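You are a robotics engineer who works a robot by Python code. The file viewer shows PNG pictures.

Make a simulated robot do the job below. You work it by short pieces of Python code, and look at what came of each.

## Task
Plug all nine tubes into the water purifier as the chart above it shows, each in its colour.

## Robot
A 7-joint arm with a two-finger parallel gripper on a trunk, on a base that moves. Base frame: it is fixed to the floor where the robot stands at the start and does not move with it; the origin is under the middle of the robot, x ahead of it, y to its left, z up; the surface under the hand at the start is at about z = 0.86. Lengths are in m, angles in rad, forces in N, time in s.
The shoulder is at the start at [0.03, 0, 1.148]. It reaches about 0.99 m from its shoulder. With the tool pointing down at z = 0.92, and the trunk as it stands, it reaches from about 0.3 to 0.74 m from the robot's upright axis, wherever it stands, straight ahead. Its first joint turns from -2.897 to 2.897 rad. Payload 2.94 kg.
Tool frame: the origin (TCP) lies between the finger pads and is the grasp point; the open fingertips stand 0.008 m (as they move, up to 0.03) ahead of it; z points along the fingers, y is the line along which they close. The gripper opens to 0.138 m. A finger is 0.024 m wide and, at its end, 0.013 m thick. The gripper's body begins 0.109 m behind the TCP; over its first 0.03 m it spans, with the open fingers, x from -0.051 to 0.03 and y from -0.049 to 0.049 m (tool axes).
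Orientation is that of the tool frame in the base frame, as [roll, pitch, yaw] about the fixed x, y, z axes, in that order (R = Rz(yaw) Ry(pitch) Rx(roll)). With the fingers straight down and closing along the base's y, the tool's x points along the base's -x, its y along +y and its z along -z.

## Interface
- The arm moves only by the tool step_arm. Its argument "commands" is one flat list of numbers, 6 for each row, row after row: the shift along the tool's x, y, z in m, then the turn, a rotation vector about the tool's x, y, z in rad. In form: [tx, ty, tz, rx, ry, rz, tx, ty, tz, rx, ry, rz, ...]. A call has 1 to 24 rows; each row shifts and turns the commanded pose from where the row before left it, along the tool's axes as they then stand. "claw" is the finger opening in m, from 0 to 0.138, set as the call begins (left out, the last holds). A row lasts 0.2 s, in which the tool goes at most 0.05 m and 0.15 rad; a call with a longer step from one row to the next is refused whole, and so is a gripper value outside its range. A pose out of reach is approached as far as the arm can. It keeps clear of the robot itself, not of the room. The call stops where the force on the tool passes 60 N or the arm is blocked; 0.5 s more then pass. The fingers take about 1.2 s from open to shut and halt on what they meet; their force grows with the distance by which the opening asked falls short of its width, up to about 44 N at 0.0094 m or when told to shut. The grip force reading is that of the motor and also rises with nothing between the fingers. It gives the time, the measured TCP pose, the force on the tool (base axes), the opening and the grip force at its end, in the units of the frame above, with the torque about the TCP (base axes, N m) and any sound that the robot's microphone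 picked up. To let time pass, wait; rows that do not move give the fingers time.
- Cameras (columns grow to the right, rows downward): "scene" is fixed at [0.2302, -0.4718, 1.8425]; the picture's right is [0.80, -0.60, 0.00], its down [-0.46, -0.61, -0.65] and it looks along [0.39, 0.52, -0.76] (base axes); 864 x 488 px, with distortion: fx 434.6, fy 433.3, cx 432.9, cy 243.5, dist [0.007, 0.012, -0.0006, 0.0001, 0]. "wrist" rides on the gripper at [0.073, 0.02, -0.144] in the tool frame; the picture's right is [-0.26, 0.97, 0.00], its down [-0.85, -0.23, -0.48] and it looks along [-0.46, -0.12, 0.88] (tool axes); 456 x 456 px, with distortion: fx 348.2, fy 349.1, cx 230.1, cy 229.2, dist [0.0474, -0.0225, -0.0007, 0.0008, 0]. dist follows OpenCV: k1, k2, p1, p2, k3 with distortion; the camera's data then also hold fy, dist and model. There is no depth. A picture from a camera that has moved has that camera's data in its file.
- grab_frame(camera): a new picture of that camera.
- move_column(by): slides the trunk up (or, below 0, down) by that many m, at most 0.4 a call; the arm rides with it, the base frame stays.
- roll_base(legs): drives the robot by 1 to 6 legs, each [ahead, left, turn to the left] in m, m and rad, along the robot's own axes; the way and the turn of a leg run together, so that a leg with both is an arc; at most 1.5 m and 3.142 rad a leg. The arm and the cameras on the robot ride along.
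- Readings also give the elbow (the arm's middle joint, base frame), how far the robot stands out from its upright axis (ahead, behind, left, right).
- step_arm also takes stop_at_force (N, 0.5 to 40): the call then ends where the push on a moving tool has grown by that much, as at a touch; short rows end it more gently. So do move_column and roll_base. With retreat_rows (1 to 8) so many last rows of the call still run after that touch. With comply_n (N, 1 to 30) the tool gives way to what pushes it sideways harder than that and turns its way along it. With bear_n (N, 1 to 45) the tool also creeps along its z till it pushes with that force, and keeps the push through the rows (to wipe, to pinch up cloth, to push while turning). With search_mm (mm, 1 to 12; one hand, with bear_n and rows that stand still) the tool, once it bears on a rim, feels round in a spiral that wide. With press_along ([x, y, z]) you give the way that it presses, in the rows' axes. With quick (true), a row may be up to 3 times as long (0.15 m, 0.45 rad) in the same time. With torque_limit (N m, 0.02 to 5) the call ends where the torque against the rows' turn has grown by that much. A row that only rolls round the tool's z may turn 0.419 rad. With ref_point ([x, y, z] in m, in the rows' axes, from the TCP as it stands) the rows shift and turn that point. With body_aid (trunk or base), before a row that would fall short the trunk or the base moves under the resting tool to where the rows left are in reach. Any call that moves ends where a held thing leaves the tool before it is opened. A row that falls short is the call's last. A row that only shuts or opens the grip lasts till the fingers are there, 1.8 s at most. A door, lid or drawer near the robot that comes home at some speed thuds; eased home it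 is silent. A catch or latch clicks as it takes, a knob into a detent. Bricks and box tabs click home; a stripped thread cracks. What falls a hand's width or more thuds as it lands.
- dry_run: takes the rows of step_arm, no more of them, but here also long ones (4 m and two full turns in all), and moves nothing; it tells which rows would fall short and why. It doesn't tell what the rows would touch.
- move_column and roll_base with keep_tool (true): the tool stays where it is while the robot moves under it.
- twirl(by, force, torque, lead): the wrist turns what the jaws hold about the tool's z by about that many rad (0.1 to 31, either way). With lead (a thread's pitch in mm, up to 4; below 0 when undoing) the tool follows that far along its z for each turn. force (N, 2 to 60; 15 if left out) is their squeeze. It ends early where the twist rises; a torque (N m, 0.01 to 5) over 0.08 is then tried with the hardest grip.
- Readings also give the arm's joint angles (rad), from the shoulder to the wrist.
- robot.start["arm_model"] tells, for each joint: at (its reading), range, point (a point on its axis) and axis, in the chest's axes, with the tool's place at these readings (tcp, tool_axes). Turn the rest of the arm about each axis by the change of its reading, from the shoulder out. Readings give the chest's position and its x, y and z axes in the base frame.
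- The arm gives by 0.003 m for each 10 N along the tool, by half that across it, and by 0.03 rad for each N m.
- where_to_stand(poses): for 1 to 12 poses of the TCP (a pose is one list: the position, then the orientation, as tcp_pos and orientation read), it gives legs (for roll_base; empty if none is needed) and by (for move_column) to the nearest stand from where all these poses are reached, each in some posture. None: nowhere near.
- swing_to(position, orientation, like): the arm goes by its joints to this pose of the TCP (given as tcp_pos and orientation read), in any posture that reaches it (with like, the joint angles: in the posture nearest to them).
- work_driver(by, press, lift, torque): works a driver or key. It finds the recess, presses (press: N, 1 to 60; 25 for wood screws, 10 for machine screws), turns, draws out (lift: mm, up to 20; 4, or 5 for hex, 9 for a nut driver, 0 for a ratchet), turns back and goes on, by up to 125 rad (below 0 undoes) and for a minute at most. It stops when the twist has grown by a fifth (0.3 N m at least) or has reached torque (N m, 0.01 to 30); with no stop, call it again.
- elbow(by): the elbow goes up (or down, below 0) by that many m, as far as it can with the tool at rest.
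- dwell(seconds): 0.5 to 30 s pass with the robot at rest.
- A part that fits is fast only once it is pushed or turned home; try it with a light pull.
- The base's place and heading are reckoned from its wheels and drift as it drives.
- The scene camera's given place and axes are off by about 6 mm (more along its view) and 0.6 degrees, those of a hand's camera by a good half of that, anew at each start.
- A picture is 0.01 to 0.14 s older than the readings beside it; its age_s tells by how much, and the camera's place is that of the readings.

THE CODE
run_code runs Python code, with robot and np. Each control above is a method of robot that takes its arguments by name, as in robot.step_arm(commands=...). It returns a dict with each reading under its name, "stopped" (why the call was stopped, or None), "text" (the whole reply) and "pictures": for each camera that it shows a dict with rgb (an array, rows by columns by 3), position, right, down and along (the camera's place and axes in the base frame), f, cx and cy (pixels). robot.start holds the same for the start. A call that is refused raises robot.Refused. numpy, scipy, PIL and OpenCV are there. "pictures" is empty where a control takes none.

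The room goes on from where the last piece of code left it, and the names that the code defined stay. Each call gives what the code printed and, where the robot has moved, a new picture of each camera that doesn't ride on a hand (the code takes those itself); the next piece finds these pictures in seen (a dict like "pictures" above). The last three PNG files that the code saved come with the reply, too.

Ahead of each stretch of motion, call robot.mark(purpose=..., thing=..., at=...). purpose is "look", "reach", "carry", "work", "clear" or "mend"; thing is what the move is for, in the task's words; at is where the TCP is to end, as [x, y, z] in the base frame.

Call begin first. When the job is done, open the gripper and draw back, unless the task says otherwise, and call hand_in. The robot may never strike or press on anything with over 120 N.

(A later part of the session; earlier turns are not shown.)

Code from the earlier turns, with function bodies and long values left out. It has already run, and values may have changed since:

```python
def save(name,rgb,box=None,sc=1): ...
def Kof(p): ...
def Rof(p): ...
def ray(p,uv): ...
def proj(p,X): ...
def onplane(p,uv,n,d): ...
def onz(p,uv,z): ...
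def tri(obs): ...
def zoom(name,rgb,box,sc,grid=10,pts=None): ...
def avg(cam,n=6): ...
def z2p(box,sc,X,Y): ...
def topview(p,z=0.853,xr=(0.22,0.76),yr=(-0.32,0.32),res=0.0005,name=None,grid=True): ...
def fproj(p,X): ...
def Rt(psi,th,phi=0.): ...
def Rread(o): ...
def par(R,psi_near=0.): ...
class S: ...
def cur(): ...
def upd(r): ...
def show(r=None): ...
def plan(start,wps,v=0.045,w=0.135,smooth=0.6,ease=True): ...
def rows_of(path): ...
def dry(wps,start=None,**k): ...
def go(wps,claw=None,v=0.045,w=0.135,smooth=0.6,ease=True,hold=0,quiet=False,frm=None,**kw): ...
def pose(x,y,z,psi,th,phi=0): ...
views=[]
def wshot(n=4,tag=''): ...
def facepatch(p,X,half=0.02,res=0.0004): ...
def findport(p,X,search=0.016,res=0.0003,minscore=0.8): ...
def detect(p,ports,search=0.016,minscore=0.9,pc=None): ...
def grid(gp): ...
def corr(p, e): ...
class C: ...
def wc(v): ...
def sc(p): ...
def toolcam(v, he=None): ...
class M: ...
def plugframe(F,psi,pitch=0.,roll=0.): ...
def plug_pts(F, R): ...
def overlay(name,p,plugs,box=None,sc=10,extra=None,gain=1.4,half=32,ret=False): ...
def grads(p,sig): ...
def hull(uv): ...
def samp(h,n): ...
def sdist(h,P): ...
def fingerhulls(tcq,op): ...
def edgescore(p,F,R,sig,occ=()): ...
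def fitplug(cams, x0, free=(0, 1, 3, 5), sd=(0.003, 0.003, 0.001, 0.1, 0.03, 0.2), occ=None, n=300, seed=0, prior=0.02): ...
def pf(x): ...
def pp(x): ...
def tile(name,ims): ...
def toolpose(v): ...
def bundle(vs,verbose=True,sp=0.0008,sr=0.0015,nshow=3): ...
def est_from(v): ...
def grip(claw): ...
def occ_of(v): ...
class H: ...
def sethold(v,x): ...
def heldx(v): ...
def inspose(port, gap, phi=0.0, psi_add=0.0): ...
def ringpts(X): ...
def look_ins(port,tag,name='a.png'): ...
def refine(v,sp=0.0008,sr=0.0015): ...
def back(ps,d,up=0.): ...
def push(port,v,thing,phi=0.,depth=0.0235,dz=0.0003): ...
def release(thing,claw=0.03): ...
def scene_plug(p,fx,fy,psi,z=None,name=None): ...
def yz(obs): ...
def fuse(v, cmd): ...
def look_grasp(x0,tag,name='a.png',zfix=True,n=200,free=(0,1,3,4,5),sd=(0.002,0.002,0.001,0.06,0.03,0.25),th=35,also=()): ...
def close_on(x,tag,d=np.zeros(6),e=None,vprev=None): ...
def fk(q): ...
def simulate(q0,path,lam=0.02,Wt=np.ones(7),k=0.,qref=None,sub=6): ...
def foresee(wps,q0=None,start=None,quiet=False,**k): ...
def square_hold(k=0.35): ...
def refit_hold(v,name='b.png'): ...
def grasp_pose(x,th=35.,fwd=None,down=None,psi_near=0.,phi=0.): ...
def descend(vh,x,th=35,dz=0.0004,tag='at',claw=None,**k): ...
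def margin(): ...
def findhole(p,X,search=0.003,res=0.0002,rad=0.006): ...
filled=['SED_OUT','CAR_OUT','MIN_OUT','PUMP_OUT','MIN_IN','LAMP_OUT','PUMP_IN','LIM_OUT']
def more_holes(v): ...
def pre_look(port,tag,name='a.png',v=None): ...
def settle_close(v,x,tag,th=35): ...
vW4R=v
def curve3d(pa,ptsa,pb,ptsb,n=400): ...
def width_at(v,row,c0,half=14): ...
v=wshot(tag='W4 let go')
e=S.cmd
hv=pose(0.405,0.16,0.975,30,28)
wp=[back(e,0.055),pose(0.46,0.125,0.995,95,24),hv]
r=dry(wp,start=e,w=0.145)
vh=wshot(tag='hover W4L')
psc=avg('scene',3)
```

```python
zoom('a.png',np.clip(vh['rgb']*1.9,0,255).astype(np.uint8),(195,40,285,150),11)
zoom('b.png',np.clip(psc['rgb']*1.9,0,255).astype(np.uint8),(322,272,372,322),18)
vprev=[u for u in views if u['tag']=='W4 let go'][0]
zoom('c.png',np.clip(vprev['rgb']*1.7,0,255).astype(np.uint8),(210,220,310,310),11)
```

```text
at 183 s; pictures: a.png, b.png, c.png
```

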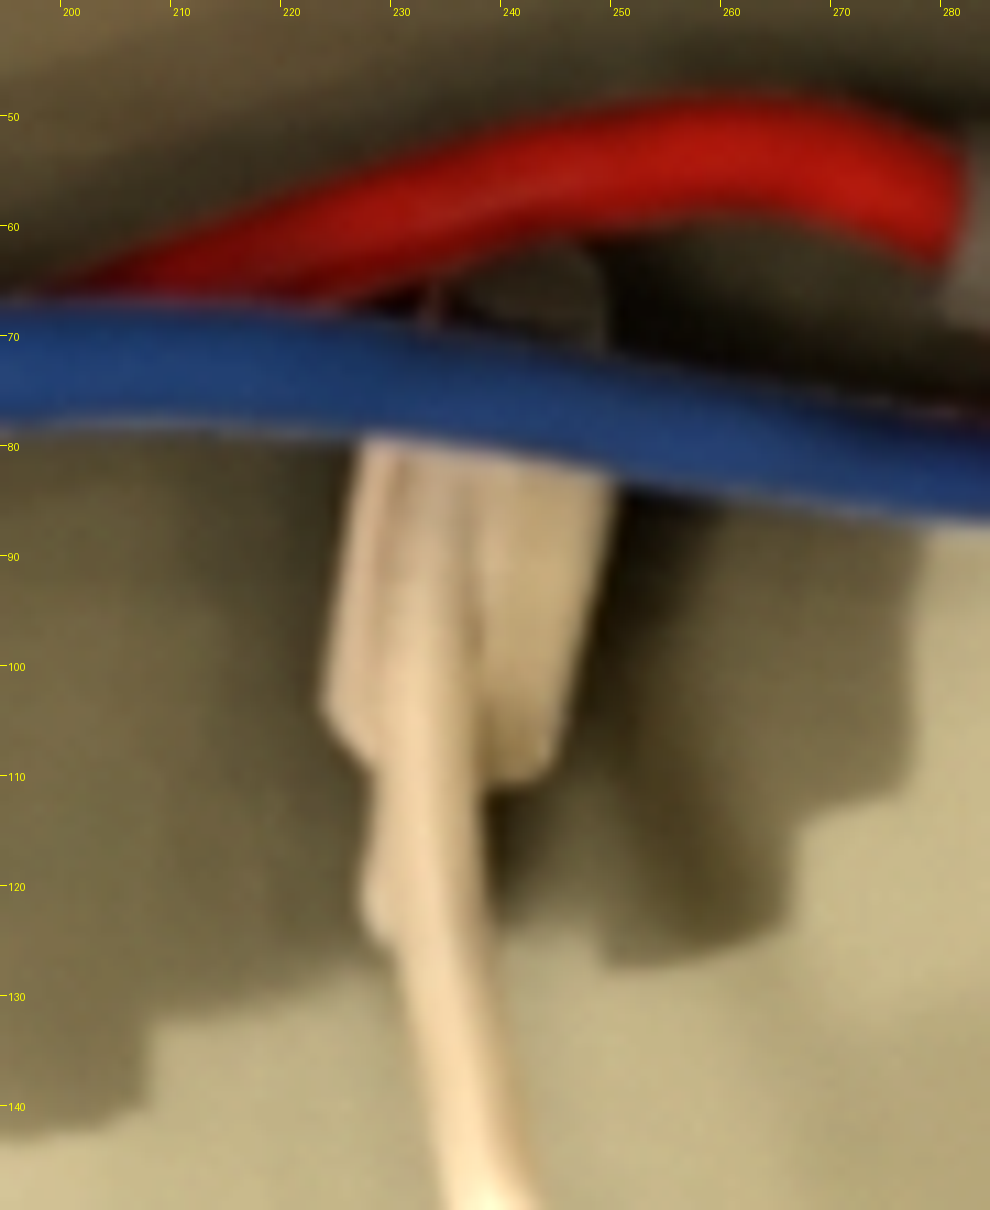

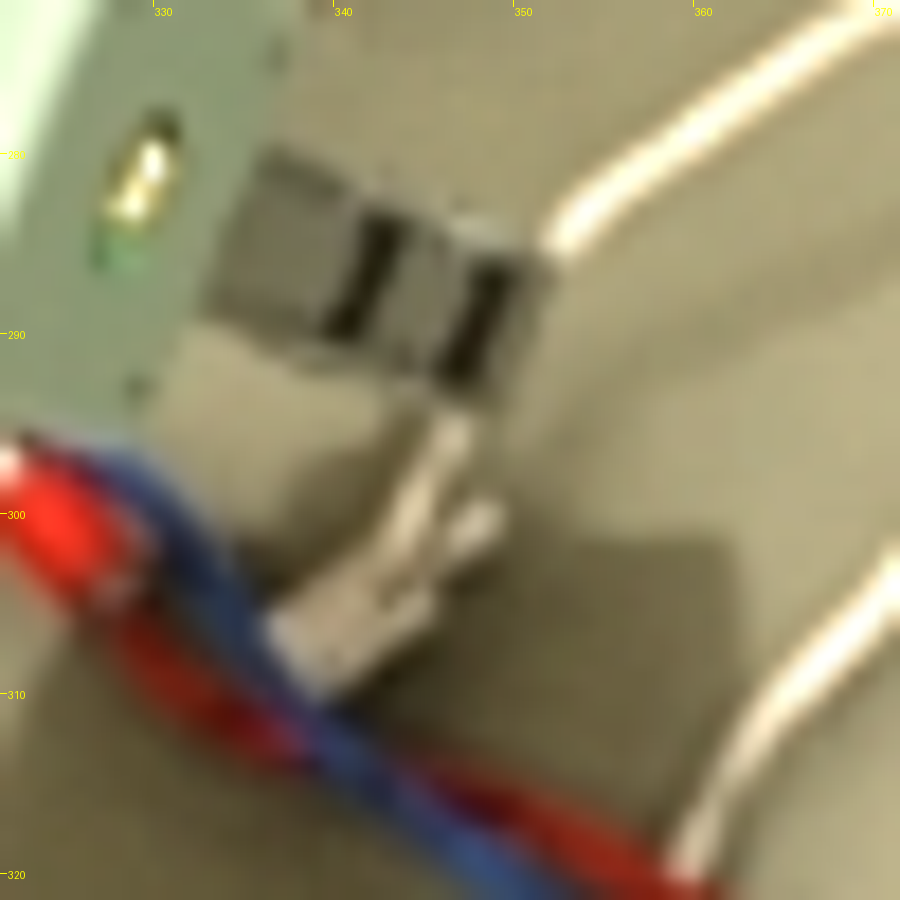

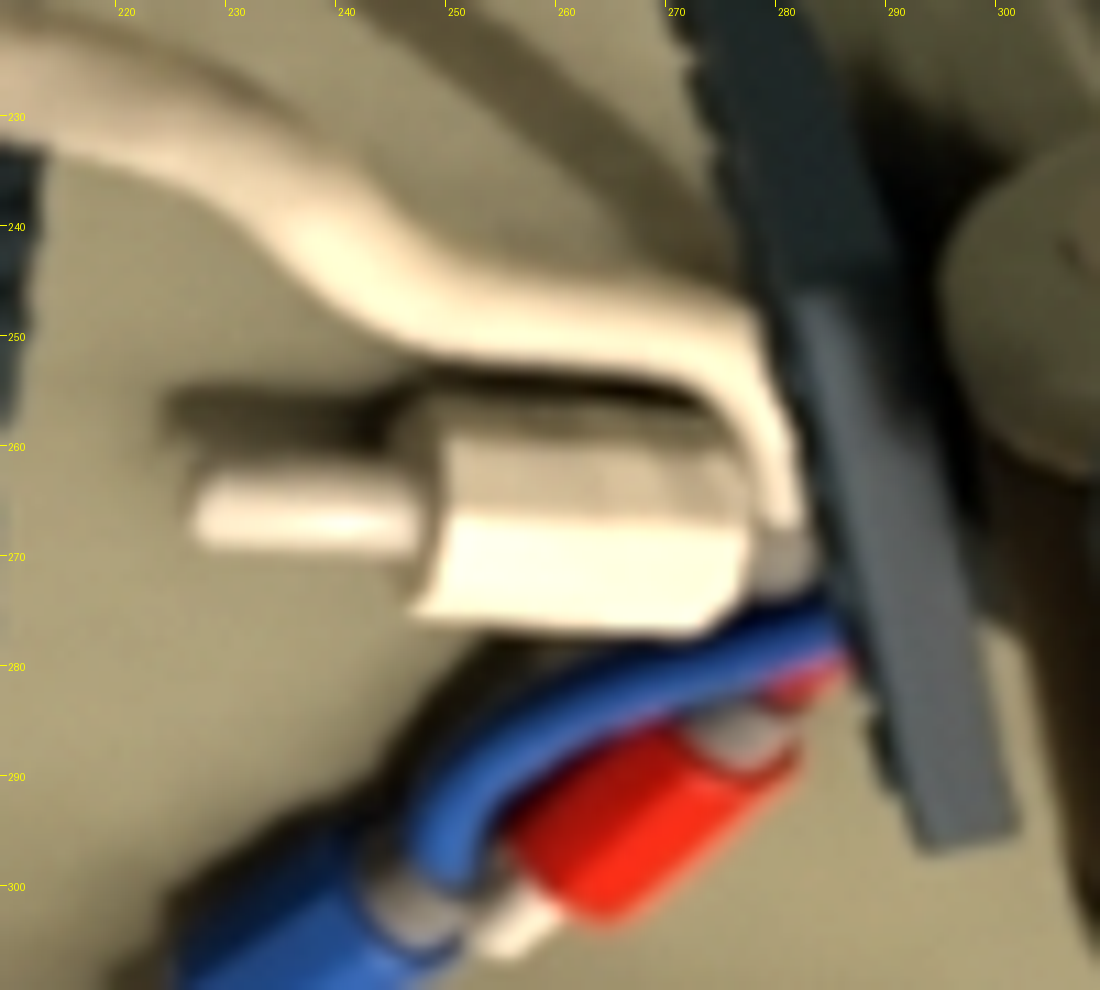

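```python
topview(sc(psc),z=C.zt+0.006,name='c.png')
x0=scene_plug(psc,0.442,-0.162,-76)
xr,s=fitplug([wc(vW4R)],x0,free=(0,1,3,4,5),sd=(0.003,0.003,0.001,0.05,0.03,0.25),n=300); print(pp(xr),s)
xb0=scene_plug(psc,0.466,-0.131,-82)
xb1,s=fitplug([wc(vW4R)],xb0,free=(0,1,3,4,5),sd=(0.003,0.003,0.001,0.05,0.05,0.25),n=300); print(pp(xb1),s)
overlay('a.png',wc(vW4R),[pf(xr),pf(xb1)],sc=8,half=55)
e=S.cmd
g=grasp_pose(xr,th=33); g[2]+=0.0008; print(g)
wp=[pose(0.43,0.05,1.0,-5,22),pose(0.43,-0.09,0.965,-60,27),back(g,0.008,0.02),back(g,0.002,0.005),g]
qe=foresee(wp,w=0.145); r=dry(wp,start=e,w=0.145)
```

```text
scene fit front [ 0.4424 -0.1625  0.8679] yaw,pitch,roll [-73.   0.   0.] 3.82
front [ 0.443  -0.1628  0.8679] yaw,pitch,roll [-71.5  -2.1   0.9] 3.2511195118881293
scene fit front [ 0.4655 -0.1298  0.8679] yaw,pitch,roll [-81.6   0.    0. ] 3.64
front [ 0.4654 -0.1312  0.8679] yaw,pitch,roll [-81.5  -2.5  -8.9] 2.9546715918264885
[ 0.43441424 -0.13710497  0.89228962 -1.2472707   0.57595865  0.        ]
15 rows; elbow y 0.01..0.15 zmin 1.40; wrist y 0.00..0.10 xmax 0.39; cam xmax 0.40 y 0.01..0.10 zmin 0.972; err 0.0013; max dq 0.38 
    margins [2.07 1.35 1.73 0.07 2.3  1.65 1.3 ] end q [-0.71  0.71 -0.8   2.28 -0.38  0.19  1.71] elbow [0.24 0.15 1.4 ]
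15 rows; every row is in reach
at 183 s; pictures: scene, c.png, a.png
```

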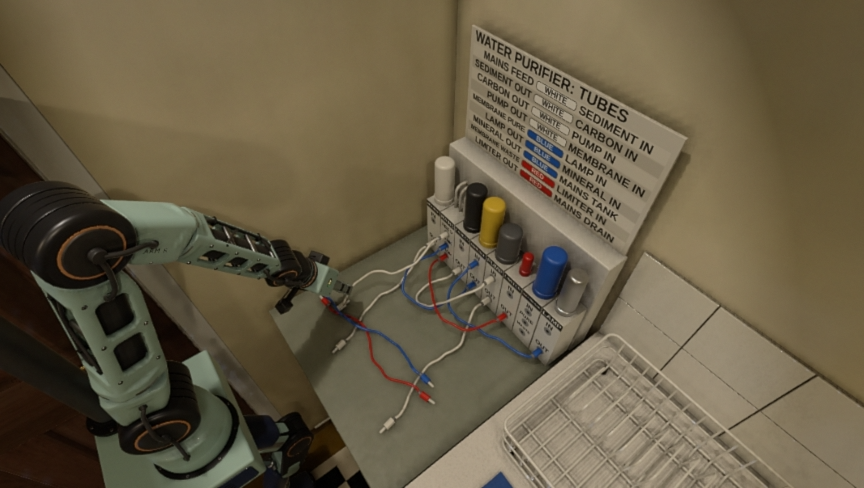

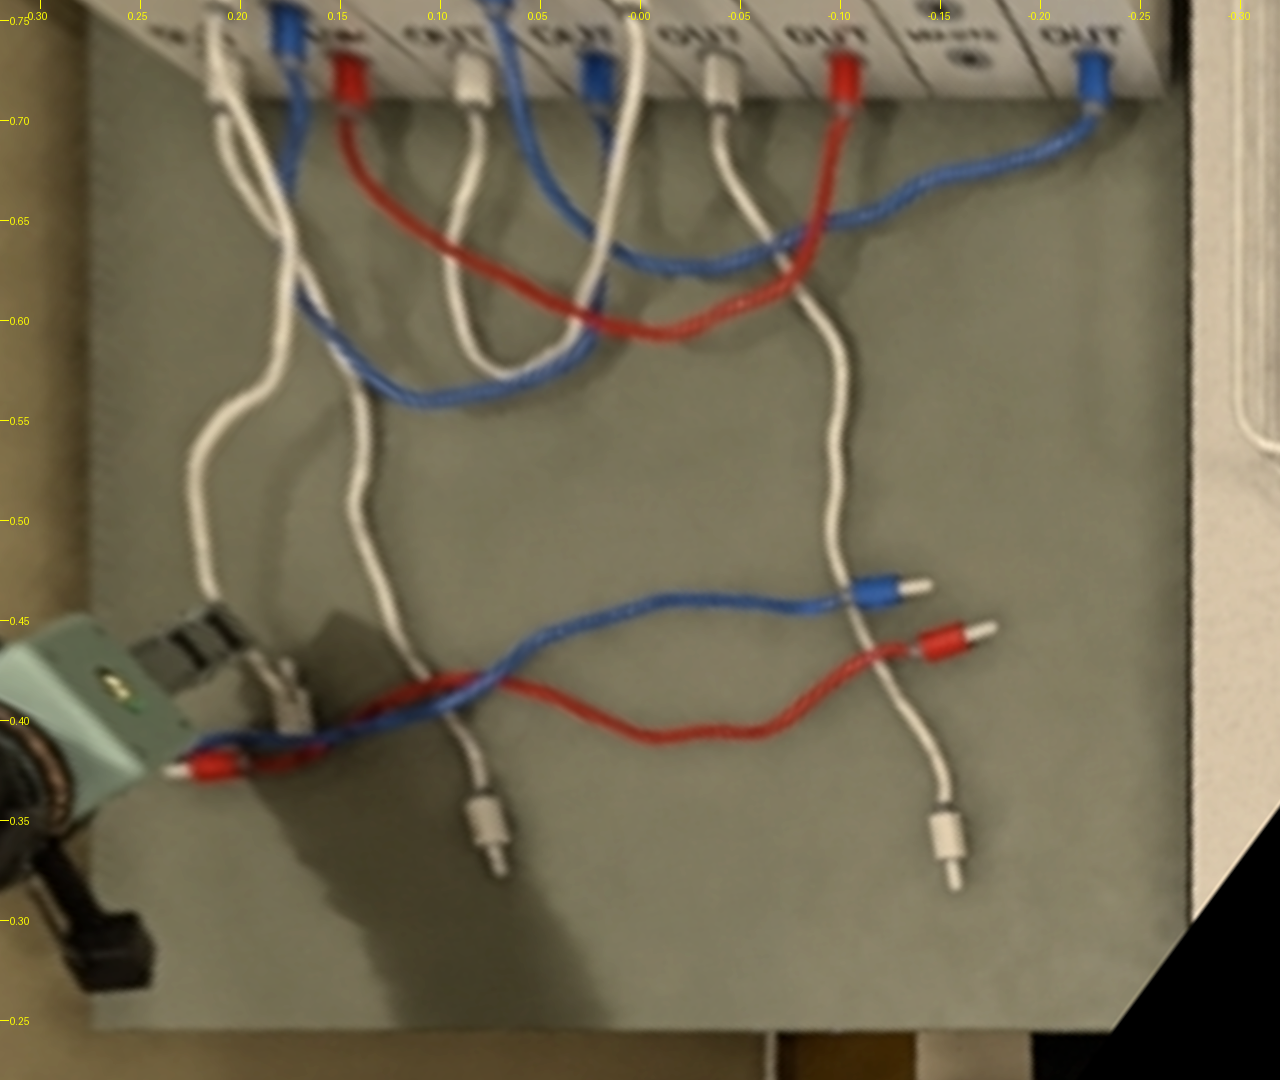

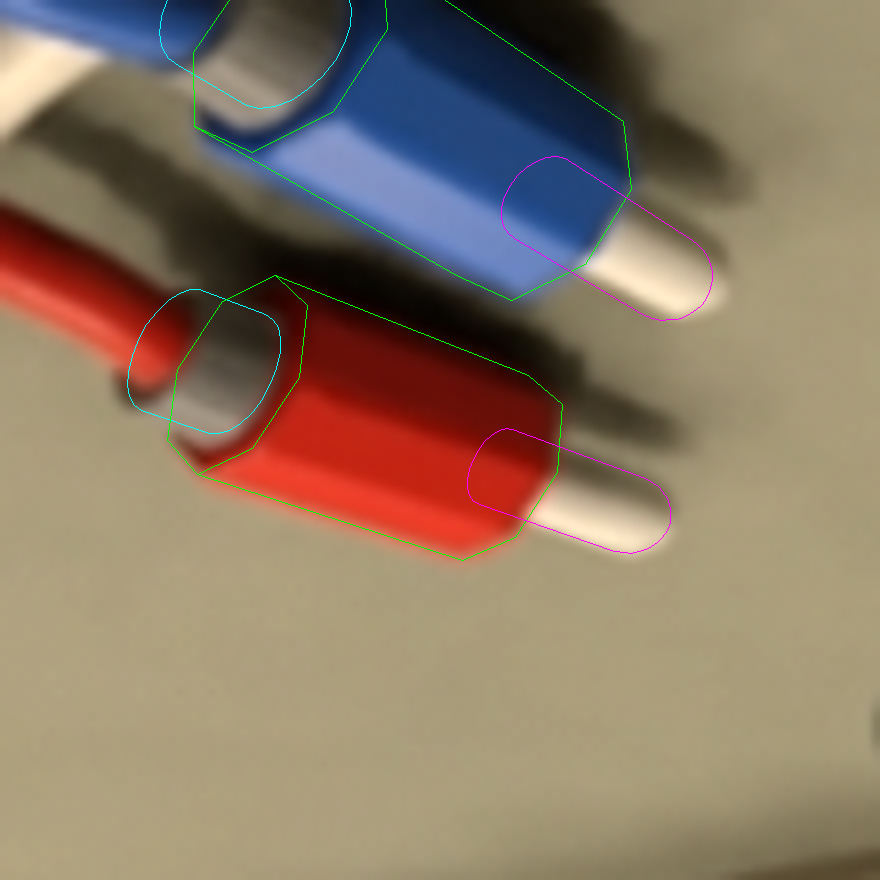

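```python
import inspect
names=['pose','back','go','foresee','dry','grip','wshot','fuse','wc','sc','est_from','avg','topview','zoom','save','overlay','scene_plug','fitplug','pp','grasp_pose','look_grasp','descend','settle_close','close_on','square_hold','margin','refit_hold','inspose','pre_look','push','release','cur']
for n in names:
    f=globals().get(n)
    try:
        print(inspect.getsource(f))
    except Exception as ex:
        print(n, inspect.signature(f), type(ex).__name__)
print(filled)
print(np.round(S.cmd,4))
print('xr',xr); print('xb1',xb1)
print('wp',[np.round(np.r_[w_[:3],np.rad2deg(w_[3:])],4) for w_ in wp])
```

```text
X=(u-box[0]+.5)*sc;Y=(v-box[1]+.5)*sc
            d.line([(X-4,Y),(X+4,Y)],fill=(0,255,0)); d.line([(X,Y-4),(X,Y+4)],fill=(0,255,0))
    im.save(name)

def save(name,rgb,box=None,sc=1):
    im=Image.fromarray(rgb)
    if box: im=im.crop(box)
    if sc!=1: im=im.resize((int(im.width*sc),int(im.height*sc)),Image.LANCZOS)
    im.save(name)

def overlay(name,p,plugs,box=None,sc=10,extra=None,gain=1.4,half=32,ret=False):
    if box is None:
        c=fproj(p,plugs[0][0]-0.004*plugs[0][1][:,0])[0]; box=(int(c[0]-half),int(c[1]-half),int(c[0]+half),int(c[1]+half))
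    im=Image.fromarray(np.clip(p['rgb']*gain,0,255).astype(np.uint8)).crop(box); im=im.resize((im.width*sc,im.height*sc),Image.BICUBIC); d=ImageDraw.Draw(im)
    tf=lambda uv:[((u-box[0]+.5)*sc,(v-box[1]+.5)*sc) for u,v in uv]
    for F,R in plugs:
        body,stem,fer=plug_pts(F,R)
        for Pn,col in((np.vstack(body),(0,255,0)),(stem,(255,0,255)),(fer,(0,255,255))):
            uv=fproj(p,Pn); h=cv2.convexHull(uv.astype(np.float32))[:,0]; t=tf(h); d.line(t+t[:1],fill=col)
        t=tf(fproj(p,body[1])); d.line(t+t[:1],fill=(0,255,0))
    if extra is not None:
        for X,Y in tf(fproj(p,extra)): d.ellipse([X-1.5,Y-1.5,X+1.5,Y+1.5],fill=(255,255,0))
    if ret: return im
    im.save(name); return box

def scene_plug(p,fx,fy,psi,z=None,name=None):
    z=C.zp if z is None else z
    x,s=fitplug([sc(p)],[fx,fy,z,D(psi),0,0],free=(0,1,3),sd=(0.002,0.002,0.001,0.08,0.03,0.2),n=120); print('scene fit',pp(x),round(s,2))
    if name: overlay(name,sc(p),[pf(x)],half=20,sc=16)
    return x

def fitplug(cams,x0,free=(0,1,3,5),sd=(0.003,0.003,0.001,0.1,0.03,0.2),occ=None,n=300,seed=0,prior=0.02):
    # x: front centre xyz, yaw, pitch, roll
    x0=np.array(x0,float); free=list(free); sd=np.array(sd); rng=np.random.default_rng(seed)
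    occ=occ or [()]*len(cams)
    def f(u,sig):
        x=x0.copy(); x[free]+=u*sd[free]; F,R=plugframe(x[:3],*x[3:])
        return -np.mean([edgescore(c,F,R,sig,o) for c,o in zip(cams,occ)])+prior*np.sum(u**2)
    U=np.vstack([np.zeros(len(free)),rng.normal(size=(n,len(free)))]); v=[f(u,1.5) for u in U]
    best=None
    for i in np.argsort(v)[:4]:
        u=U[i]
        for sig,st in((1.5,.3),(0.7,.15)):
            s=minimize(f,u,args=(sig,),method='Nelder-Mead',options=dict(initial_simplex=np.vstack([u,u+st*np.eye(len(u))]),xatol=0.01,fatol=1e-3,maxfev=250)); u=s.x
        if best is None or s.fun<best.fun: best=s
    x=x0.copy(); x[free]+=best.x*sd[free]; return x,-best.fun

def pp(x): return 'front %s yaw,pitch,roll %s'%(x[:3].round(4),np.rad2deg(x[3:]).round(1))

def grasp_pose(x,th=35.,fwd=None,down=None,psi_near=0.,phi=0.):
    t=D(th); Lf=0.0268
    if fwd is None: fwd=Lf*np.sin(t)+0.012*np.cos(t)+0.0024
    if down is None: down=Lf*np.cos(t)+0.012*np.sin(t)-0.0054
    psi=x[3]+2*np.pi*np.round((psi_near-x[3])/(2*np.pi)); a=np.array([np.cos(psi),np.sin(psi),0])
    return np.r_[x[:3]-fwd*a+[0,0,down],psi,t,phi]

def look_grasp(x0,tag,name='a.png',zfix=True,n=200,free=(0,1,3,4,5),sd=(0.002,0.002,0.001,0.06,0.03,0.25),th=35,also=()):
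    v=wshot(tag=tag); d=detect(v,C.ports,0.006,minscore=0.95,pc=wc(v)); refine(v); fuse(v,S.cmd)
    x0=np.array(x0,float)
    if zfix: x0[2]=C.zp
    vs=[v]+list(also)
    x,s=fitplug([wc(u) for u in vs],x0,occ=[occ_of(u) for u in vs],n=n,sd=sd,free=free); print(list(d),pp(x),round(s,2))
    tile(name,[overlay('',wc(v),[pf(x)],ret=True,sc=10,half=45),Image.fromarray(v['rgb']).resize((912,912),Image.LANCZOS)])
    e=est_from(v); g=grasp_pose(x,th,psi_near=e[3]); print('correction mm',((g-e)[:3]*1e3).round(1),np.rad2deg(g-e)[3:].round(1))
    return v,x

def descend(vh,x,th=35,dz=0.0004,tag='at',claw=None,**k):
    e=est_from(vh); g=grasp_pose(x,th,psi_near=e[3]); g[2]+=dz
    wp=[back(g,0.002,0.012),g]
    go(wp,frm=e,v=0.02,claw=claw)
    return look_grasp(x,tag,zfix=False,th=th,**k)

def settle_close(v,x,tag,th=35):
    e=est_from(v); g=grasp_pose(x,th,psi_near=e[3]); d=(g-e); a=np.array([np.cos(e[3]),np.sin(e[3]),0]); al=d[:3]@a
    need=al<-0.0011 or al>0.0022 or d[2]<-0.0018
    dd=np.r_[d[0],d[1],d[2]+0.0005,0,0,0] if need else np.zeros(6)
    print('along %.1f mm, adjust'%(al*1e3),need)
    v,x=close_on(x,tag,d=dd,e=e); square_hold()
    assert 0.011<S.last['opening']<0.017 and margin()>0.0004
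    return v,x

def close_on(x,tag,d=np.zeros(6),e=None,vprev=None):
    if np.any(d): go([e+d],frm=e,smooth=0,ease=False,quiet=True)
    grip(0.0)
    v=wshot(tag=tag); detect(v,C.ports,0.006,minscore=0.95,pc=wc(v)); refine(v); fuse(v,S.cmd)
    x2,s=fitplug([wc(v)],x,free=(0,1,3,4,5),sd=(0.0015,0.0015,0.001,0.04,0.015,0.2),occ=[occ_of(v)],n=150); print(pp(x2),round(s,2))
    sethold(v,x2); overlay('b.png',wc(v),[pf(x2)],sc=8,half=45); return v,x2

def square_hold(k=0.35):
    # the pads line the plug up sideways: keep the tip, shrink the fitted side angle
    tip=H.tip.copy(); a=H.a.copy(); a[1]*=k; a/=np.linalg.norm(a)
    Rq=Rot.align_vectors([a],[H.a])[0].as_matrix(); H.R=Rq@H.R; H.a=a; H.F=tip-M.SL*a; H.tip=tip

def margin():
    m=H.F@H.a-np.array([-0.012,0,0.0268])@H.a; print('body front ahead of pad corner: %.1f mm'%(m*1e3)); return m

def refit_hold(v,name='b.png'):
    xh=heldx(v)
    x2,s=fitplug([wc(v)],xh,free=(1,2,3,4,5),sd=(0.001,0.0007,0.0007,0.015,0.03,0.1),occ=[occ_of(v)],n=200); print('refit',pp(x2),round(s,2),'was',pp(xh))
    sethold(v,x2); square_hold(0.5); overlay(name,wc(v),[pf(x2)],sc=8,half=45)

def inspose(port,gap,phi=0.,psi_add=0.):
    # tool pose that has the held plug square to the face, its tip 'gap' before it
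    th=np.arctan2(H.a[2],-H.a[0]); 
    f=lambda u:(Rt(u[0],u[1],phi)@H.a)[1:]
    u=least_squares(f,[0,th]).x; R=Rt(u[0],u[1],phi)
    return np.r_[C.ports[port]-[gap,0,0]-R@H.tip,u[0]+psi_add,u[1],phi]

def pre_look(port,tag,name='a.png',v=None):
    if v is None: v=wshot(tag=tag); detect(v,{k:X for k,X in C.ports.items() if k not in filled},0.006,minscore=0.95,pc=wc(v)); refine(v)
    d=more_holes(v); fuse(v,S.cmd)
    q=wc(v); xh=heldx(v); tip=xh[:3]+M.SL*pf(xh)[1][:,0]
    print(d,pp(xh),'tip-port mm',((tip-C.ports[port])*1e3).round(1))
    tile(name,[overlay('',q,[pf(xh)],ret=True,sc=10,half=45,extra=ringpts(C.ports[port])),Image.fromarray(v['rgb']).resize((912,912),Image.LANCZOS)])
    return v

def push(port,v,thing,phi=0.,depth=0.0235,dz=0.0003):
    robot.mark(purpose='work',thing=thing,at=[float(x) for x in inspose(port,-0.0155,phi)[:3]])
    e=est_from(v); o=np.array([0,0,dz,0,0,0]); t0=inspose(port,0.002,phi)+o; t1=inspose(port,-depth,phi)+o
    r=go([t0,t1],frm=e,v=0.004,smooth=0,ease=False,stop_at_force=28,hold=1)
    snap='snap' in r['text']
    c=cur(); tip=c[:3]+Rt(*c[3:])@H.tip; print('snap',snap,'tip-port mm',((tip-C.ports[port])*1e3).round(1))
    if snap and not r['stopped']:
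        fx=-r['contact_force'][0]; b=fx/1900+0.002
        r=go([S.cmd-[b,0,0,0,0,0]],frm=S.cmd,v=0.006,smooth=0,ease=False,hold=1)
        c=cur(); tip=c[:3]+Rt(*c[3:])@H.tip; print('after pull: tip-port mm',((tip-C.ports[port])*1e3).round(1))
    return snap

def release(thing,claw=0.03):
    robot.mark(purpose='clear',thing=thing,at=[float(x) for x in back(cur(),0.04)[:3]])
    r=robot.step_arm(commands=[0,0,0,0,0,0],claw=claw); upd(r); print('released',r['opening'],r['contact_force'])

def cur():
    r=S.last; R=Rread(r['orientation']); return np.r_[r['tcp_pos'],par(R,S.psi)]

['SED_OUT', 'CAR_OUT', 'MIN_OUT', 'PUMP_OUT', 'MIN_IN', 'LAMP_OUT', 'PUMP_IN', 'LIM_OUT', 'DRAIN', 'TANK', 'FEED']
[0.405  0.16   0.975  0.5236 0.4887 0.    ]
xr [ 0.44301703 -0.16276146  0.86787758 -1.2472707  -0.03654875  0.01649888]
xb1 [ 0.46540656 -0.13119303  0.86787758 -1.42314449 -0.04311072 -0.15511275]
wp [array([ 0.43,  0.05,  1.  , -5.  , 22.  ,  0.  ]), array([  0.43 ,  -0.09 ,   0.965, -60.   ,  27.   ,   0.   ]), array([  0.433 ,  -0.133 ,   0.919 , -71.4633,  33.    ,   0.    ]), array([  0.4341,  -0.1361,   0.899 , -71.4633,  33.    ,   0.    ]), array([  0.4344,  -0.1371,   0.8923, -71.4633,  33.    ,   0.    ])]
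at 183 s; pictures: none, as the robot has not moved
```

```python
p=avg('scene',4)
topview(sc(p),z=C.zp,xr=(0.24,0.74),yr=(-0.32,0.32),res=0.0005,name='a.png')
save('b.png',p['rgb'],sc=1.6)
v=wshot(tag='now'); save('c.png',v['rgb'],sc=2)
```

```text
at 183 s; pictures: a.png, b.png, c.png
```

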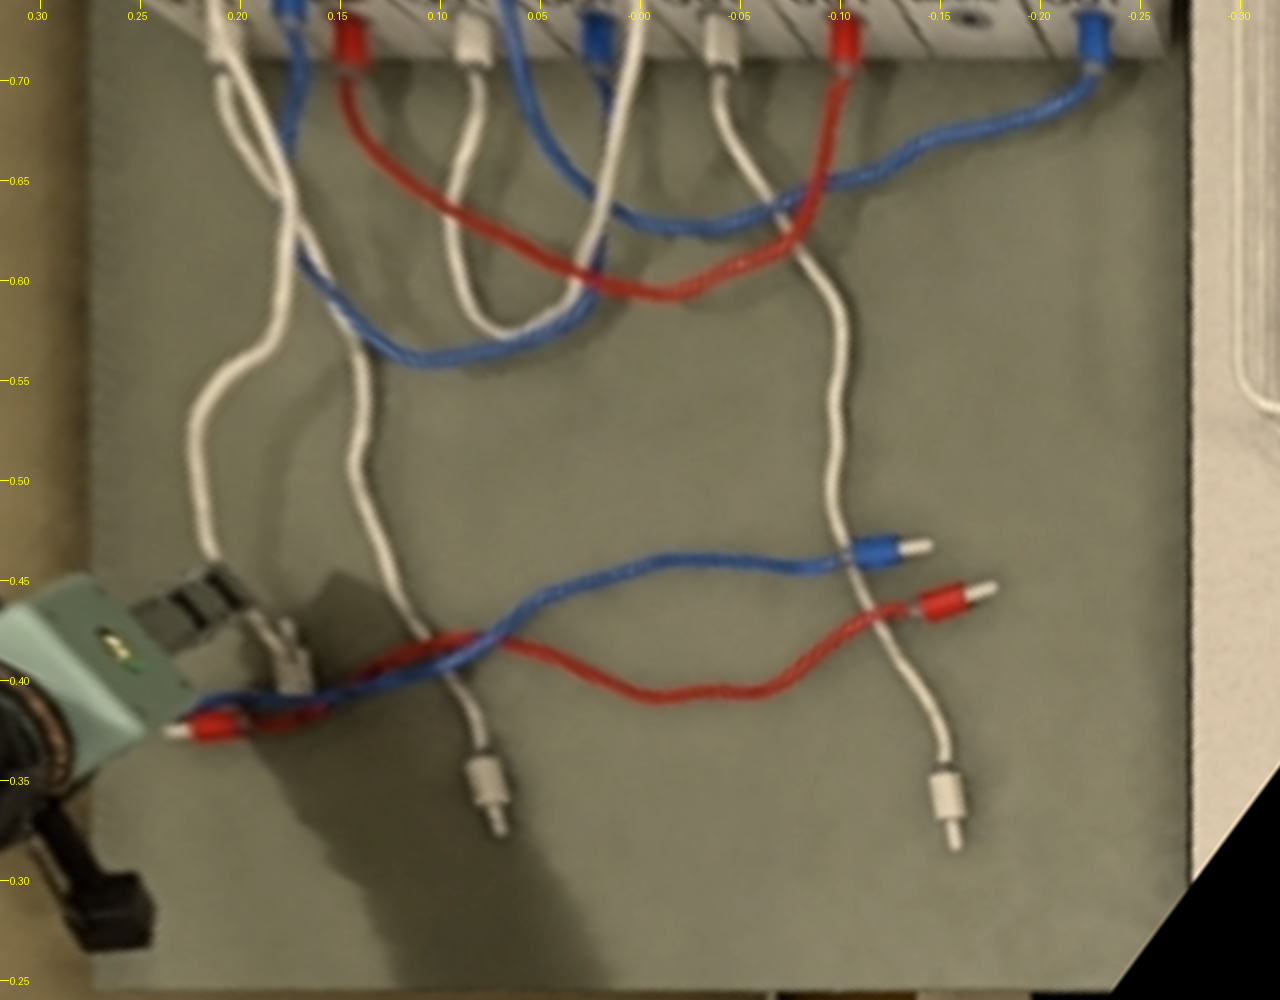

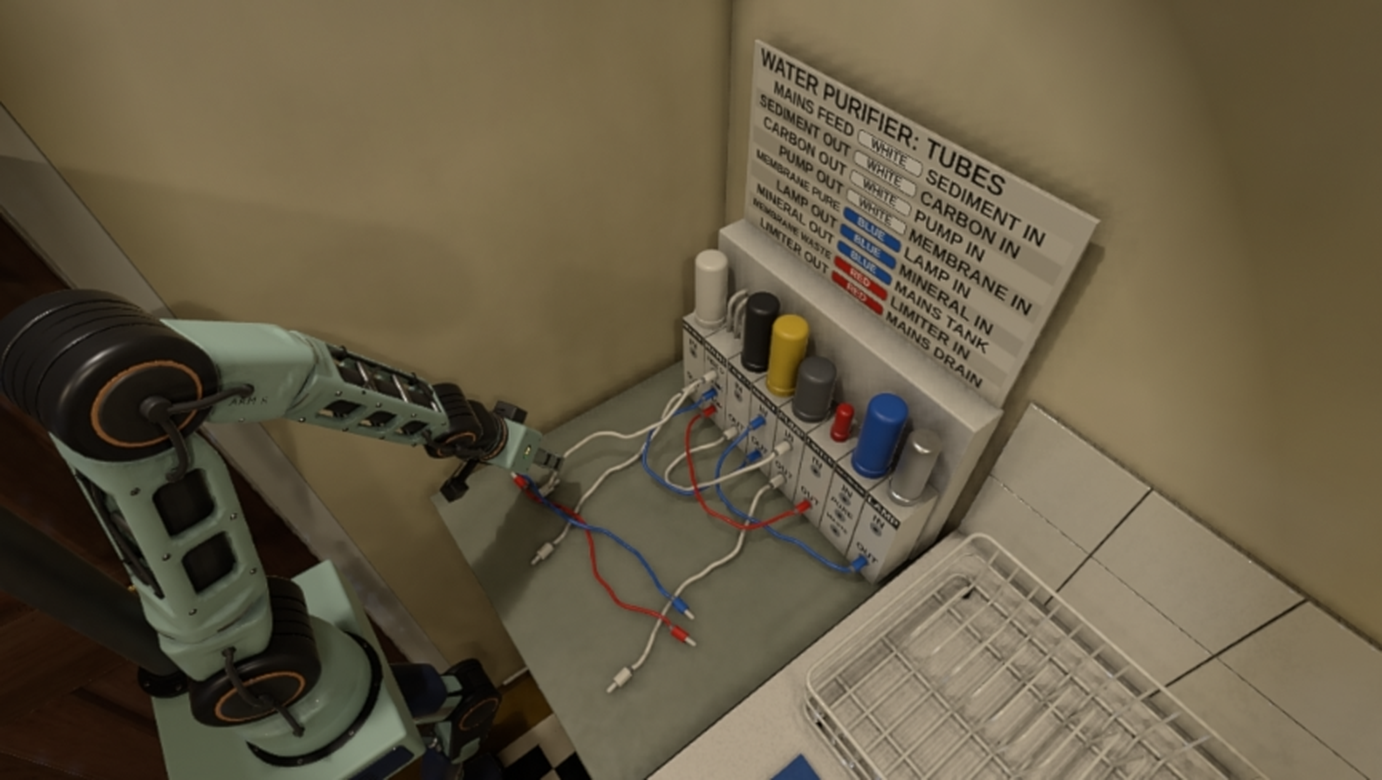

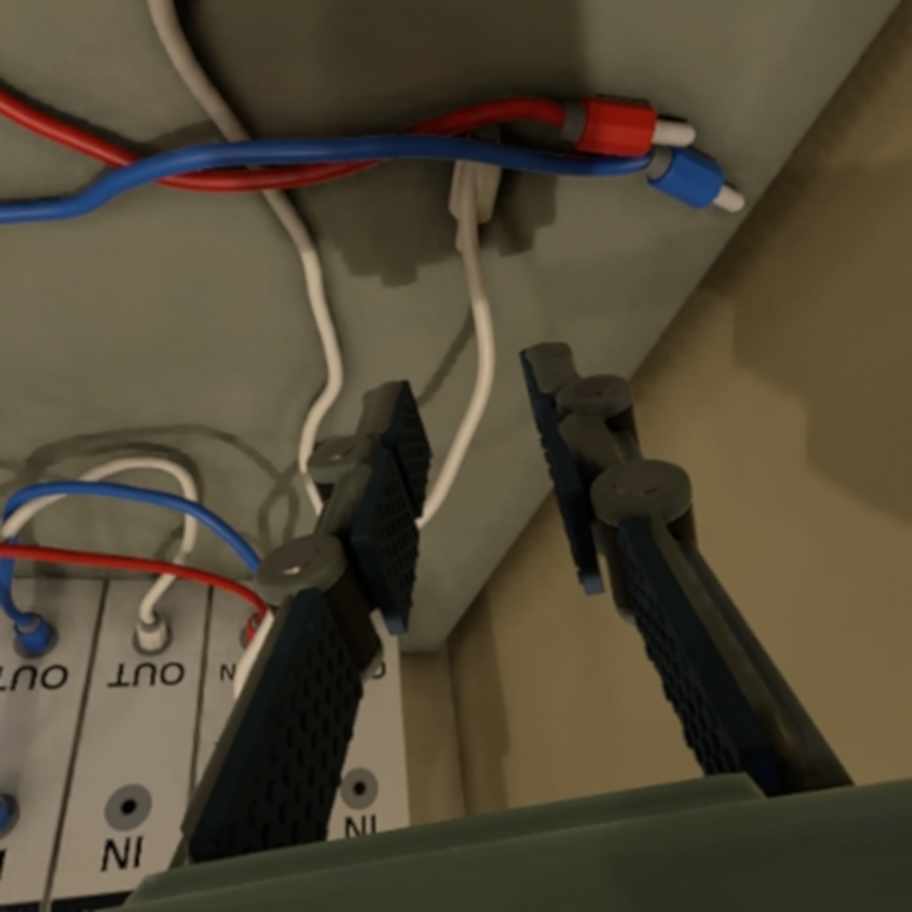

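```python
e=S.cmd.copy()
foresee(wp,start=e,w=0.145)
robot.mark(purpose='reach',thing='red tube plug',at=[float(x) for x in wp[-1][:3]])
r=go(wp[:-1]+[wp[-1]],frm=e,claw=0.022,w=0.145)
v,x=look_grasp(xr,'R2R at',th=33)
```

```text
15 rows; elbow y 0.01..0.15 zmin 1.40; wrist y 0.00..0.10 xmax 0.39; cam xmax 0.40 y 0.01..0.10 zmin 0.972; err 0.0013; max dq 0.38 
    margins [2.07 1.35 1.73 0.07 2.3  1.65 1.3 ] end q [-0.71  0.71 -0.8   2.28 -0.38  0.19  1.71] elbow [0.24 0.15 1.4 ]
t 186.2 tcp [ 0.4351 -0.1373  0.8923] psi,th,phi [-71.39  33.4   -0.03] F [-0.5, 0.9, -0.6] T [0.01, -0.01, -0.01] open 0.0223 gf 0.0 stopped None
   q [-0.691, 0.698, -0.771, 2.278, -0.531, 0.201, 1.848] elbow [0.2392, 0.1397, 1.4061] chest [-0.001, 0.0007, 1.1476]
    ["joints allow a turn about the tool's z of: [2.793, -5.411]"]
   err mm [ 0.7 -0.2  0. ] deg [ 0.08  0.4  -0.03]
[] front [ 0.4414 -0.1613  0.8679] yaw,pitch,roll [-72.4  -3.5   3.3] 2.98
correction mm [-2.4  1.4 -1.2] [-1.1 -0.3  0. ]
at 186 s; pictures: scene, a.png
```

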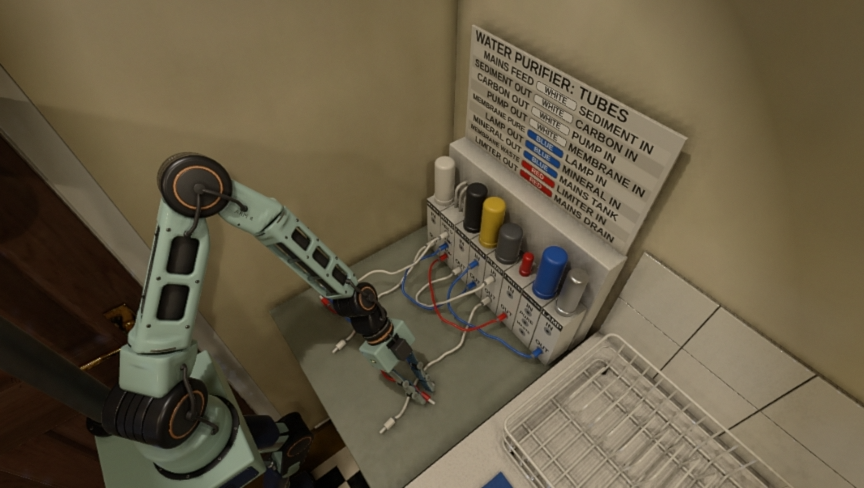

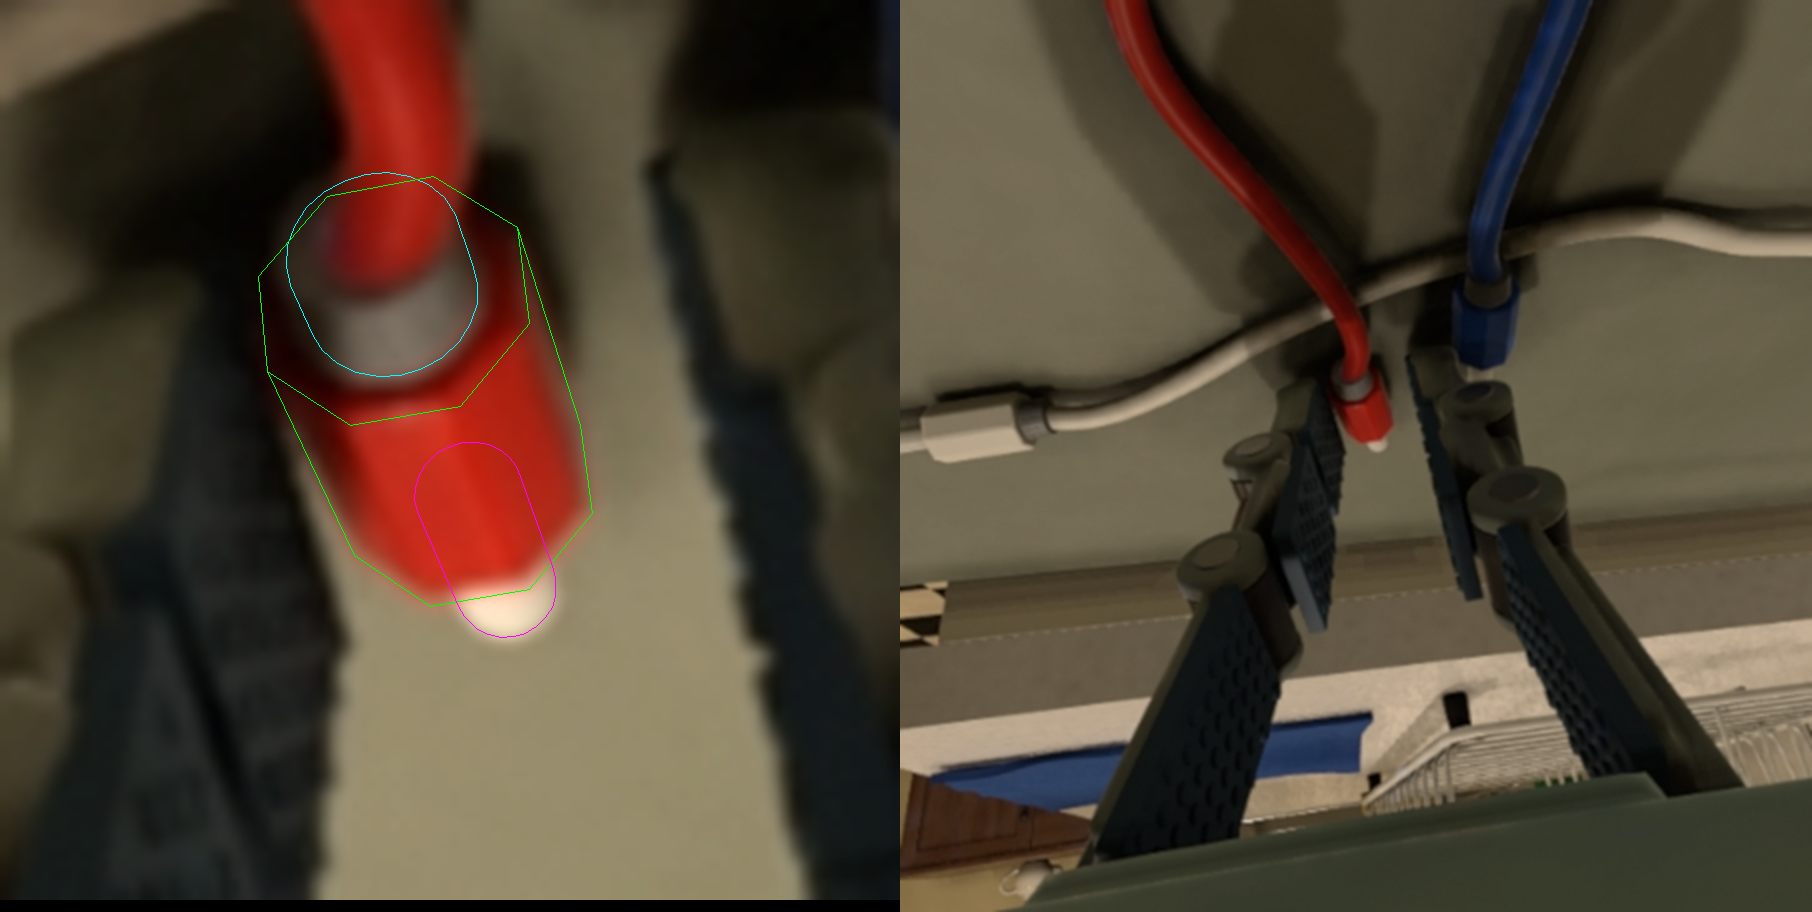

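```python
v,x=settle_close(v,x,'R2R held',th=33)
print(H.tip,H.a)
tgt=inspose('WASTE',0.004); print(np.round(tgt,4),np.rad2deg(tgt[3:]))
print(C.ports['WASTE'],C.ports['PURE'],C.ports['MEM_IN'],C.ports['LAMP_IN'],C.ports['LIM_IN'])
```

```text
along -2.1 mm, adjust True
t 187.6 tcp [ 0.4328 -0.1358  0.8916] psi,th,phi [-71.26  33.29   0.08] F [-0.8, 0.1, -0.3] T [0.01, -0.03, 0.01] open 0.0151 gf 43.7 stopped None
   q [-0.7, 0.698, -0.777, 2.288, -0.531, 0.19, 1.852] elbow [0.236, 0.1442, 1.4081] chest [-0.001, 0.0008, 1.1476]
    ['mean force: [0.14, 0.1, -0.06]', "joints allow a turn about the tool's z of: [2.793, -5.585]"]
front [ 0.4418 -0.1617  0.8679] yaw,pitch,roll [-75.8  -2.9  -8. ] 3.11
in hand: front [-0.0095 -0.0004  0.0345] axis [-0.805 -0.078  0.588] tilt 36.2 side -4.5
body front ahead of pad corner: 2.6 mm
[-0.02241584 -0.0016754   0.04395808] [-0.80707358 -0.02752949  0.58980875]
[ 0.6662 -0.1741  0.9217  0.0275  0.6311  0.    ] [ 1.57752312 36.15930583  0.        ]
[ 0.71422551 -0.17452849  0.89947758] [ 0.71422551 -0.17452849  0.94461973] [ 0.71422551 -0.17452849  0.98976188] [ 0.71423706 -0.23451199  0.98976188] [ 0.71421397 -0.11454499  0.98976188]
at 188 s; pictures: scene, b.png
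```

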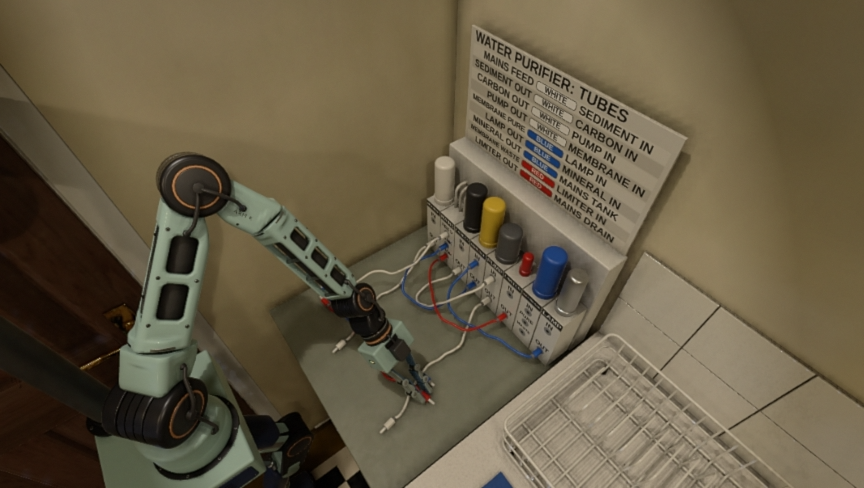

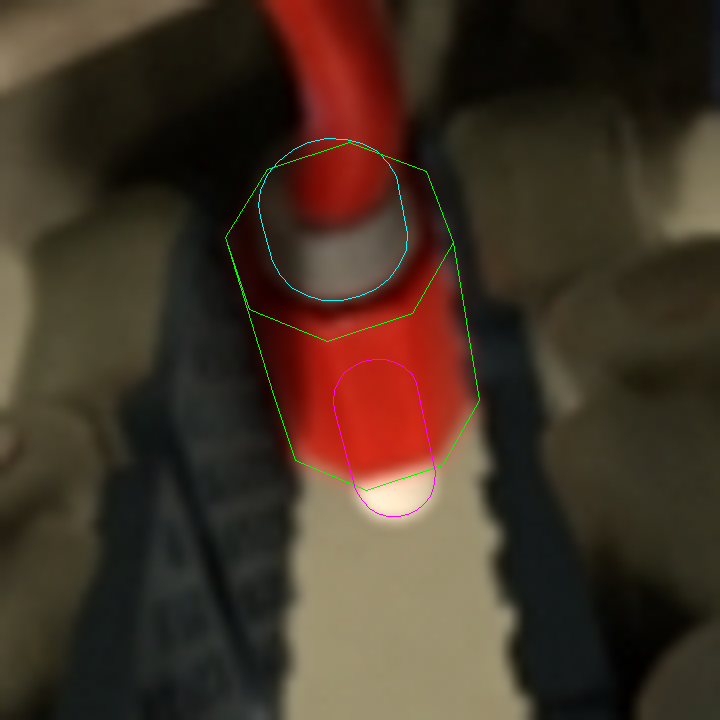

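```python
e=est_from(v)
w1=[e+[0,0,0.025,0,0,0],pose(0.385,-0.175,0.975,-70,33),pose(0.36,-0.21,1.08,-62,33),pose(0.375,-0.215,1.14,-50,33)]
w2=[pose(0.50,-0.195,1.11,-22,35),pose(0.625,-0.175,1.0,0,36),tgt+[-0.004,0,0.03,0,0,0],tgt]
q1=foresee(w1,start=e,v=0.04); foresee(w2,q0=q1,start=w1[-1]); 
r=dry(w1+w2,start=e)
```

```text
9 rows; elbow y -0.16..0.14 zmin 1.41; wrist y -0.10..0.01 xmax 0.38; cam xmax 0.40 y -0.08..0.02 zmin 0.971; err 0.0011; max dq 0.31 
    margins [1.83 0.9  1.36 0.12 1.73 0.99 1.15] end q [-0.93 -0.57 -0.97  2.31 -1.1   1.02  1.36] elbow [-0.05 -0.16  1.46]
11 rows; elbow y -0.28..-0.16 zmin 1.29; wrist y -0.18..-0.10 xmax 0.51; cam xmax 0.51 y -0.16..-0.08 zmin 0.993; err 0.0000; max dq 0.15 
    margins [0.82 0.35 0.53 0.25 1.26 0.99 1.64] end q [-2.04 -1.11 -2.03  1.75 -1.61  0.54  0.73] elbow [ 0.21 -0.28  1.29]
18 rows; every row is in reach
at 188 s; pictures: scene
```

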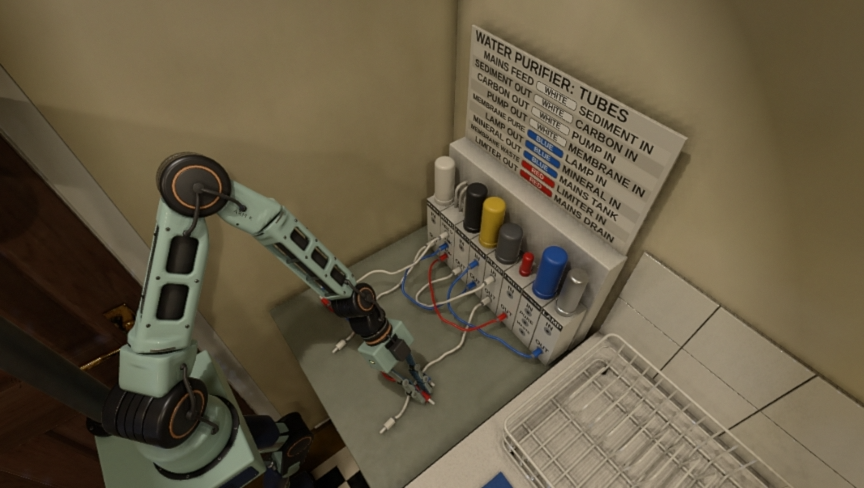

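```python
for w1 in ([e+[0,0,0.025,0,0,0],pose(0.405,-0.20,0.97,-72,32),pose(0.39,-0.27,1.02,-70,30),pose(0.405,-0.305,1.05,-62,30)],
           [e+[0,0,0.025,0,0,0],pose(0.41,-0.20,0.97,-72,30),pose(0.40,-0.27,1.02,-70,27),pose(0.42,-0.305,1.06,-62,25)],):
    w2=[pose(0.52,-0.25,1.07,-30,30),pose(0.625,-0.18,1.01,-3,35),tgt+[-0.004,0,0.03,0,0,0],tgt]
    q1=foresee(w1,start=e,v=0.04); foresee(w2,q0=q1,start=w1[-1]); 
```

```text
8 rows; elbow y -0.01..0.14 zmin 1.41; wrist y -0.18..0.01 xmax 0.38; cam xmax 0.40 y -0.16..0.02 zmin 0.971; err 0.0011; max dq 0.26 
    margins [2.16 1.36 1.7  0.23 2.22 1.61 1.15] end q [-0.08  0.17 -0.67  2.18 -0.4   0.39  0.87] elbow [ 0.12 -0.01  1.5 ]
11 rows; elbow y -0.15..-0.01 zmin 1.39; wrist y -0.18..-0.17 xmax 0.51; cam xmax 0.51 y -0.16..-0.15 zmin 0.993; err 0.0000; max dq 0.22 
    margins [2.24 1.3  1.9  0.38 2.46 1.61 2.13] end q [ 0.63  0.76  0.36  1.75  0.25  0.1  -0.7 ] elbow [ 0.26 -0.15  1.39]
8 rows; elbow y -0.02..0.14 zmin 1.41; wrist y -0.20..0.01 xmax 0.39; cam xmax 0.40 y -0.17..0.02 zmin 0.971; err 0.0011; max dq 0.28 
    margins [2.16 1.36 1.77 0.26 2.27 1.47 1.15] end q [ 0.07  0.2  -0.53  2.06 -0.22  0.54  0.68] elbow [ 0.13 -0.02  1.49]
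11 rows; elbow y -0.15..-0.02 zmin 1.39; wrist y -0.20..-0.17 xmax 0.51; cam xmax 0.51 y -0.17..-0.15 zmin 0.993; err 0.0000; max dq 0.19 
    margins [2.23 1.3  2.04 0.51 2.59 1.47 2.31] end q [ 0.63  0.76  0.36  1.75  0.24  0.1  -0.69] elbow [ 0.26 -0.15  1.39]
at 188 s; pictures: none, as the robot has not moved
```

```python
w1=[e+[0,0,0.025,0,0,0],pose(0.405,-0.20,0.97,-72,32),pose(0.39,-0.27,1.02,-70,30),pose(0.405,-0.305,1.06,-62,29)]
robot.mark(purpose='carry',thing='red tube plug to MEMBRANE WASTE',at=[float(x) for x in tgt[:3]])
r=go(w1,frm=e,v=0.032)
p=avg('scene',3); topview(sc(p),z=C.zp,xr=(0.24,0.74),yr=(-0.32,0.32),res=0.0005,name='a.png')
vv=wshot(tag='R2 drawn'); save('c.png',vv['rgb'],sc=2)
```

```text
t 189.9 tcp [ 0.4037 -0.3058  1.06  ] psi,th,phi [-62.18  28.88  -0.28] F [0.5, 0.2, -0.6] T [0.01, -0.03, -0.02] open 0.0151 gf 43.5 stopped None
   q [-0.08, 0.155, -0.668, 2.154, -0.349, 0.447, 0.806] elbow [0.1118, -0.0145, 1.4944] chest [-0.0008, 0.0008, 1.1476]
    ["joints allow a turn about the tool's z of: [3.491, -4.014]"]
   err mm [-1.3 -0.8  0. ] deg [-0.18 -0.12 -0.28]
at 190 s; pictures: scene, a.png, c.png
```

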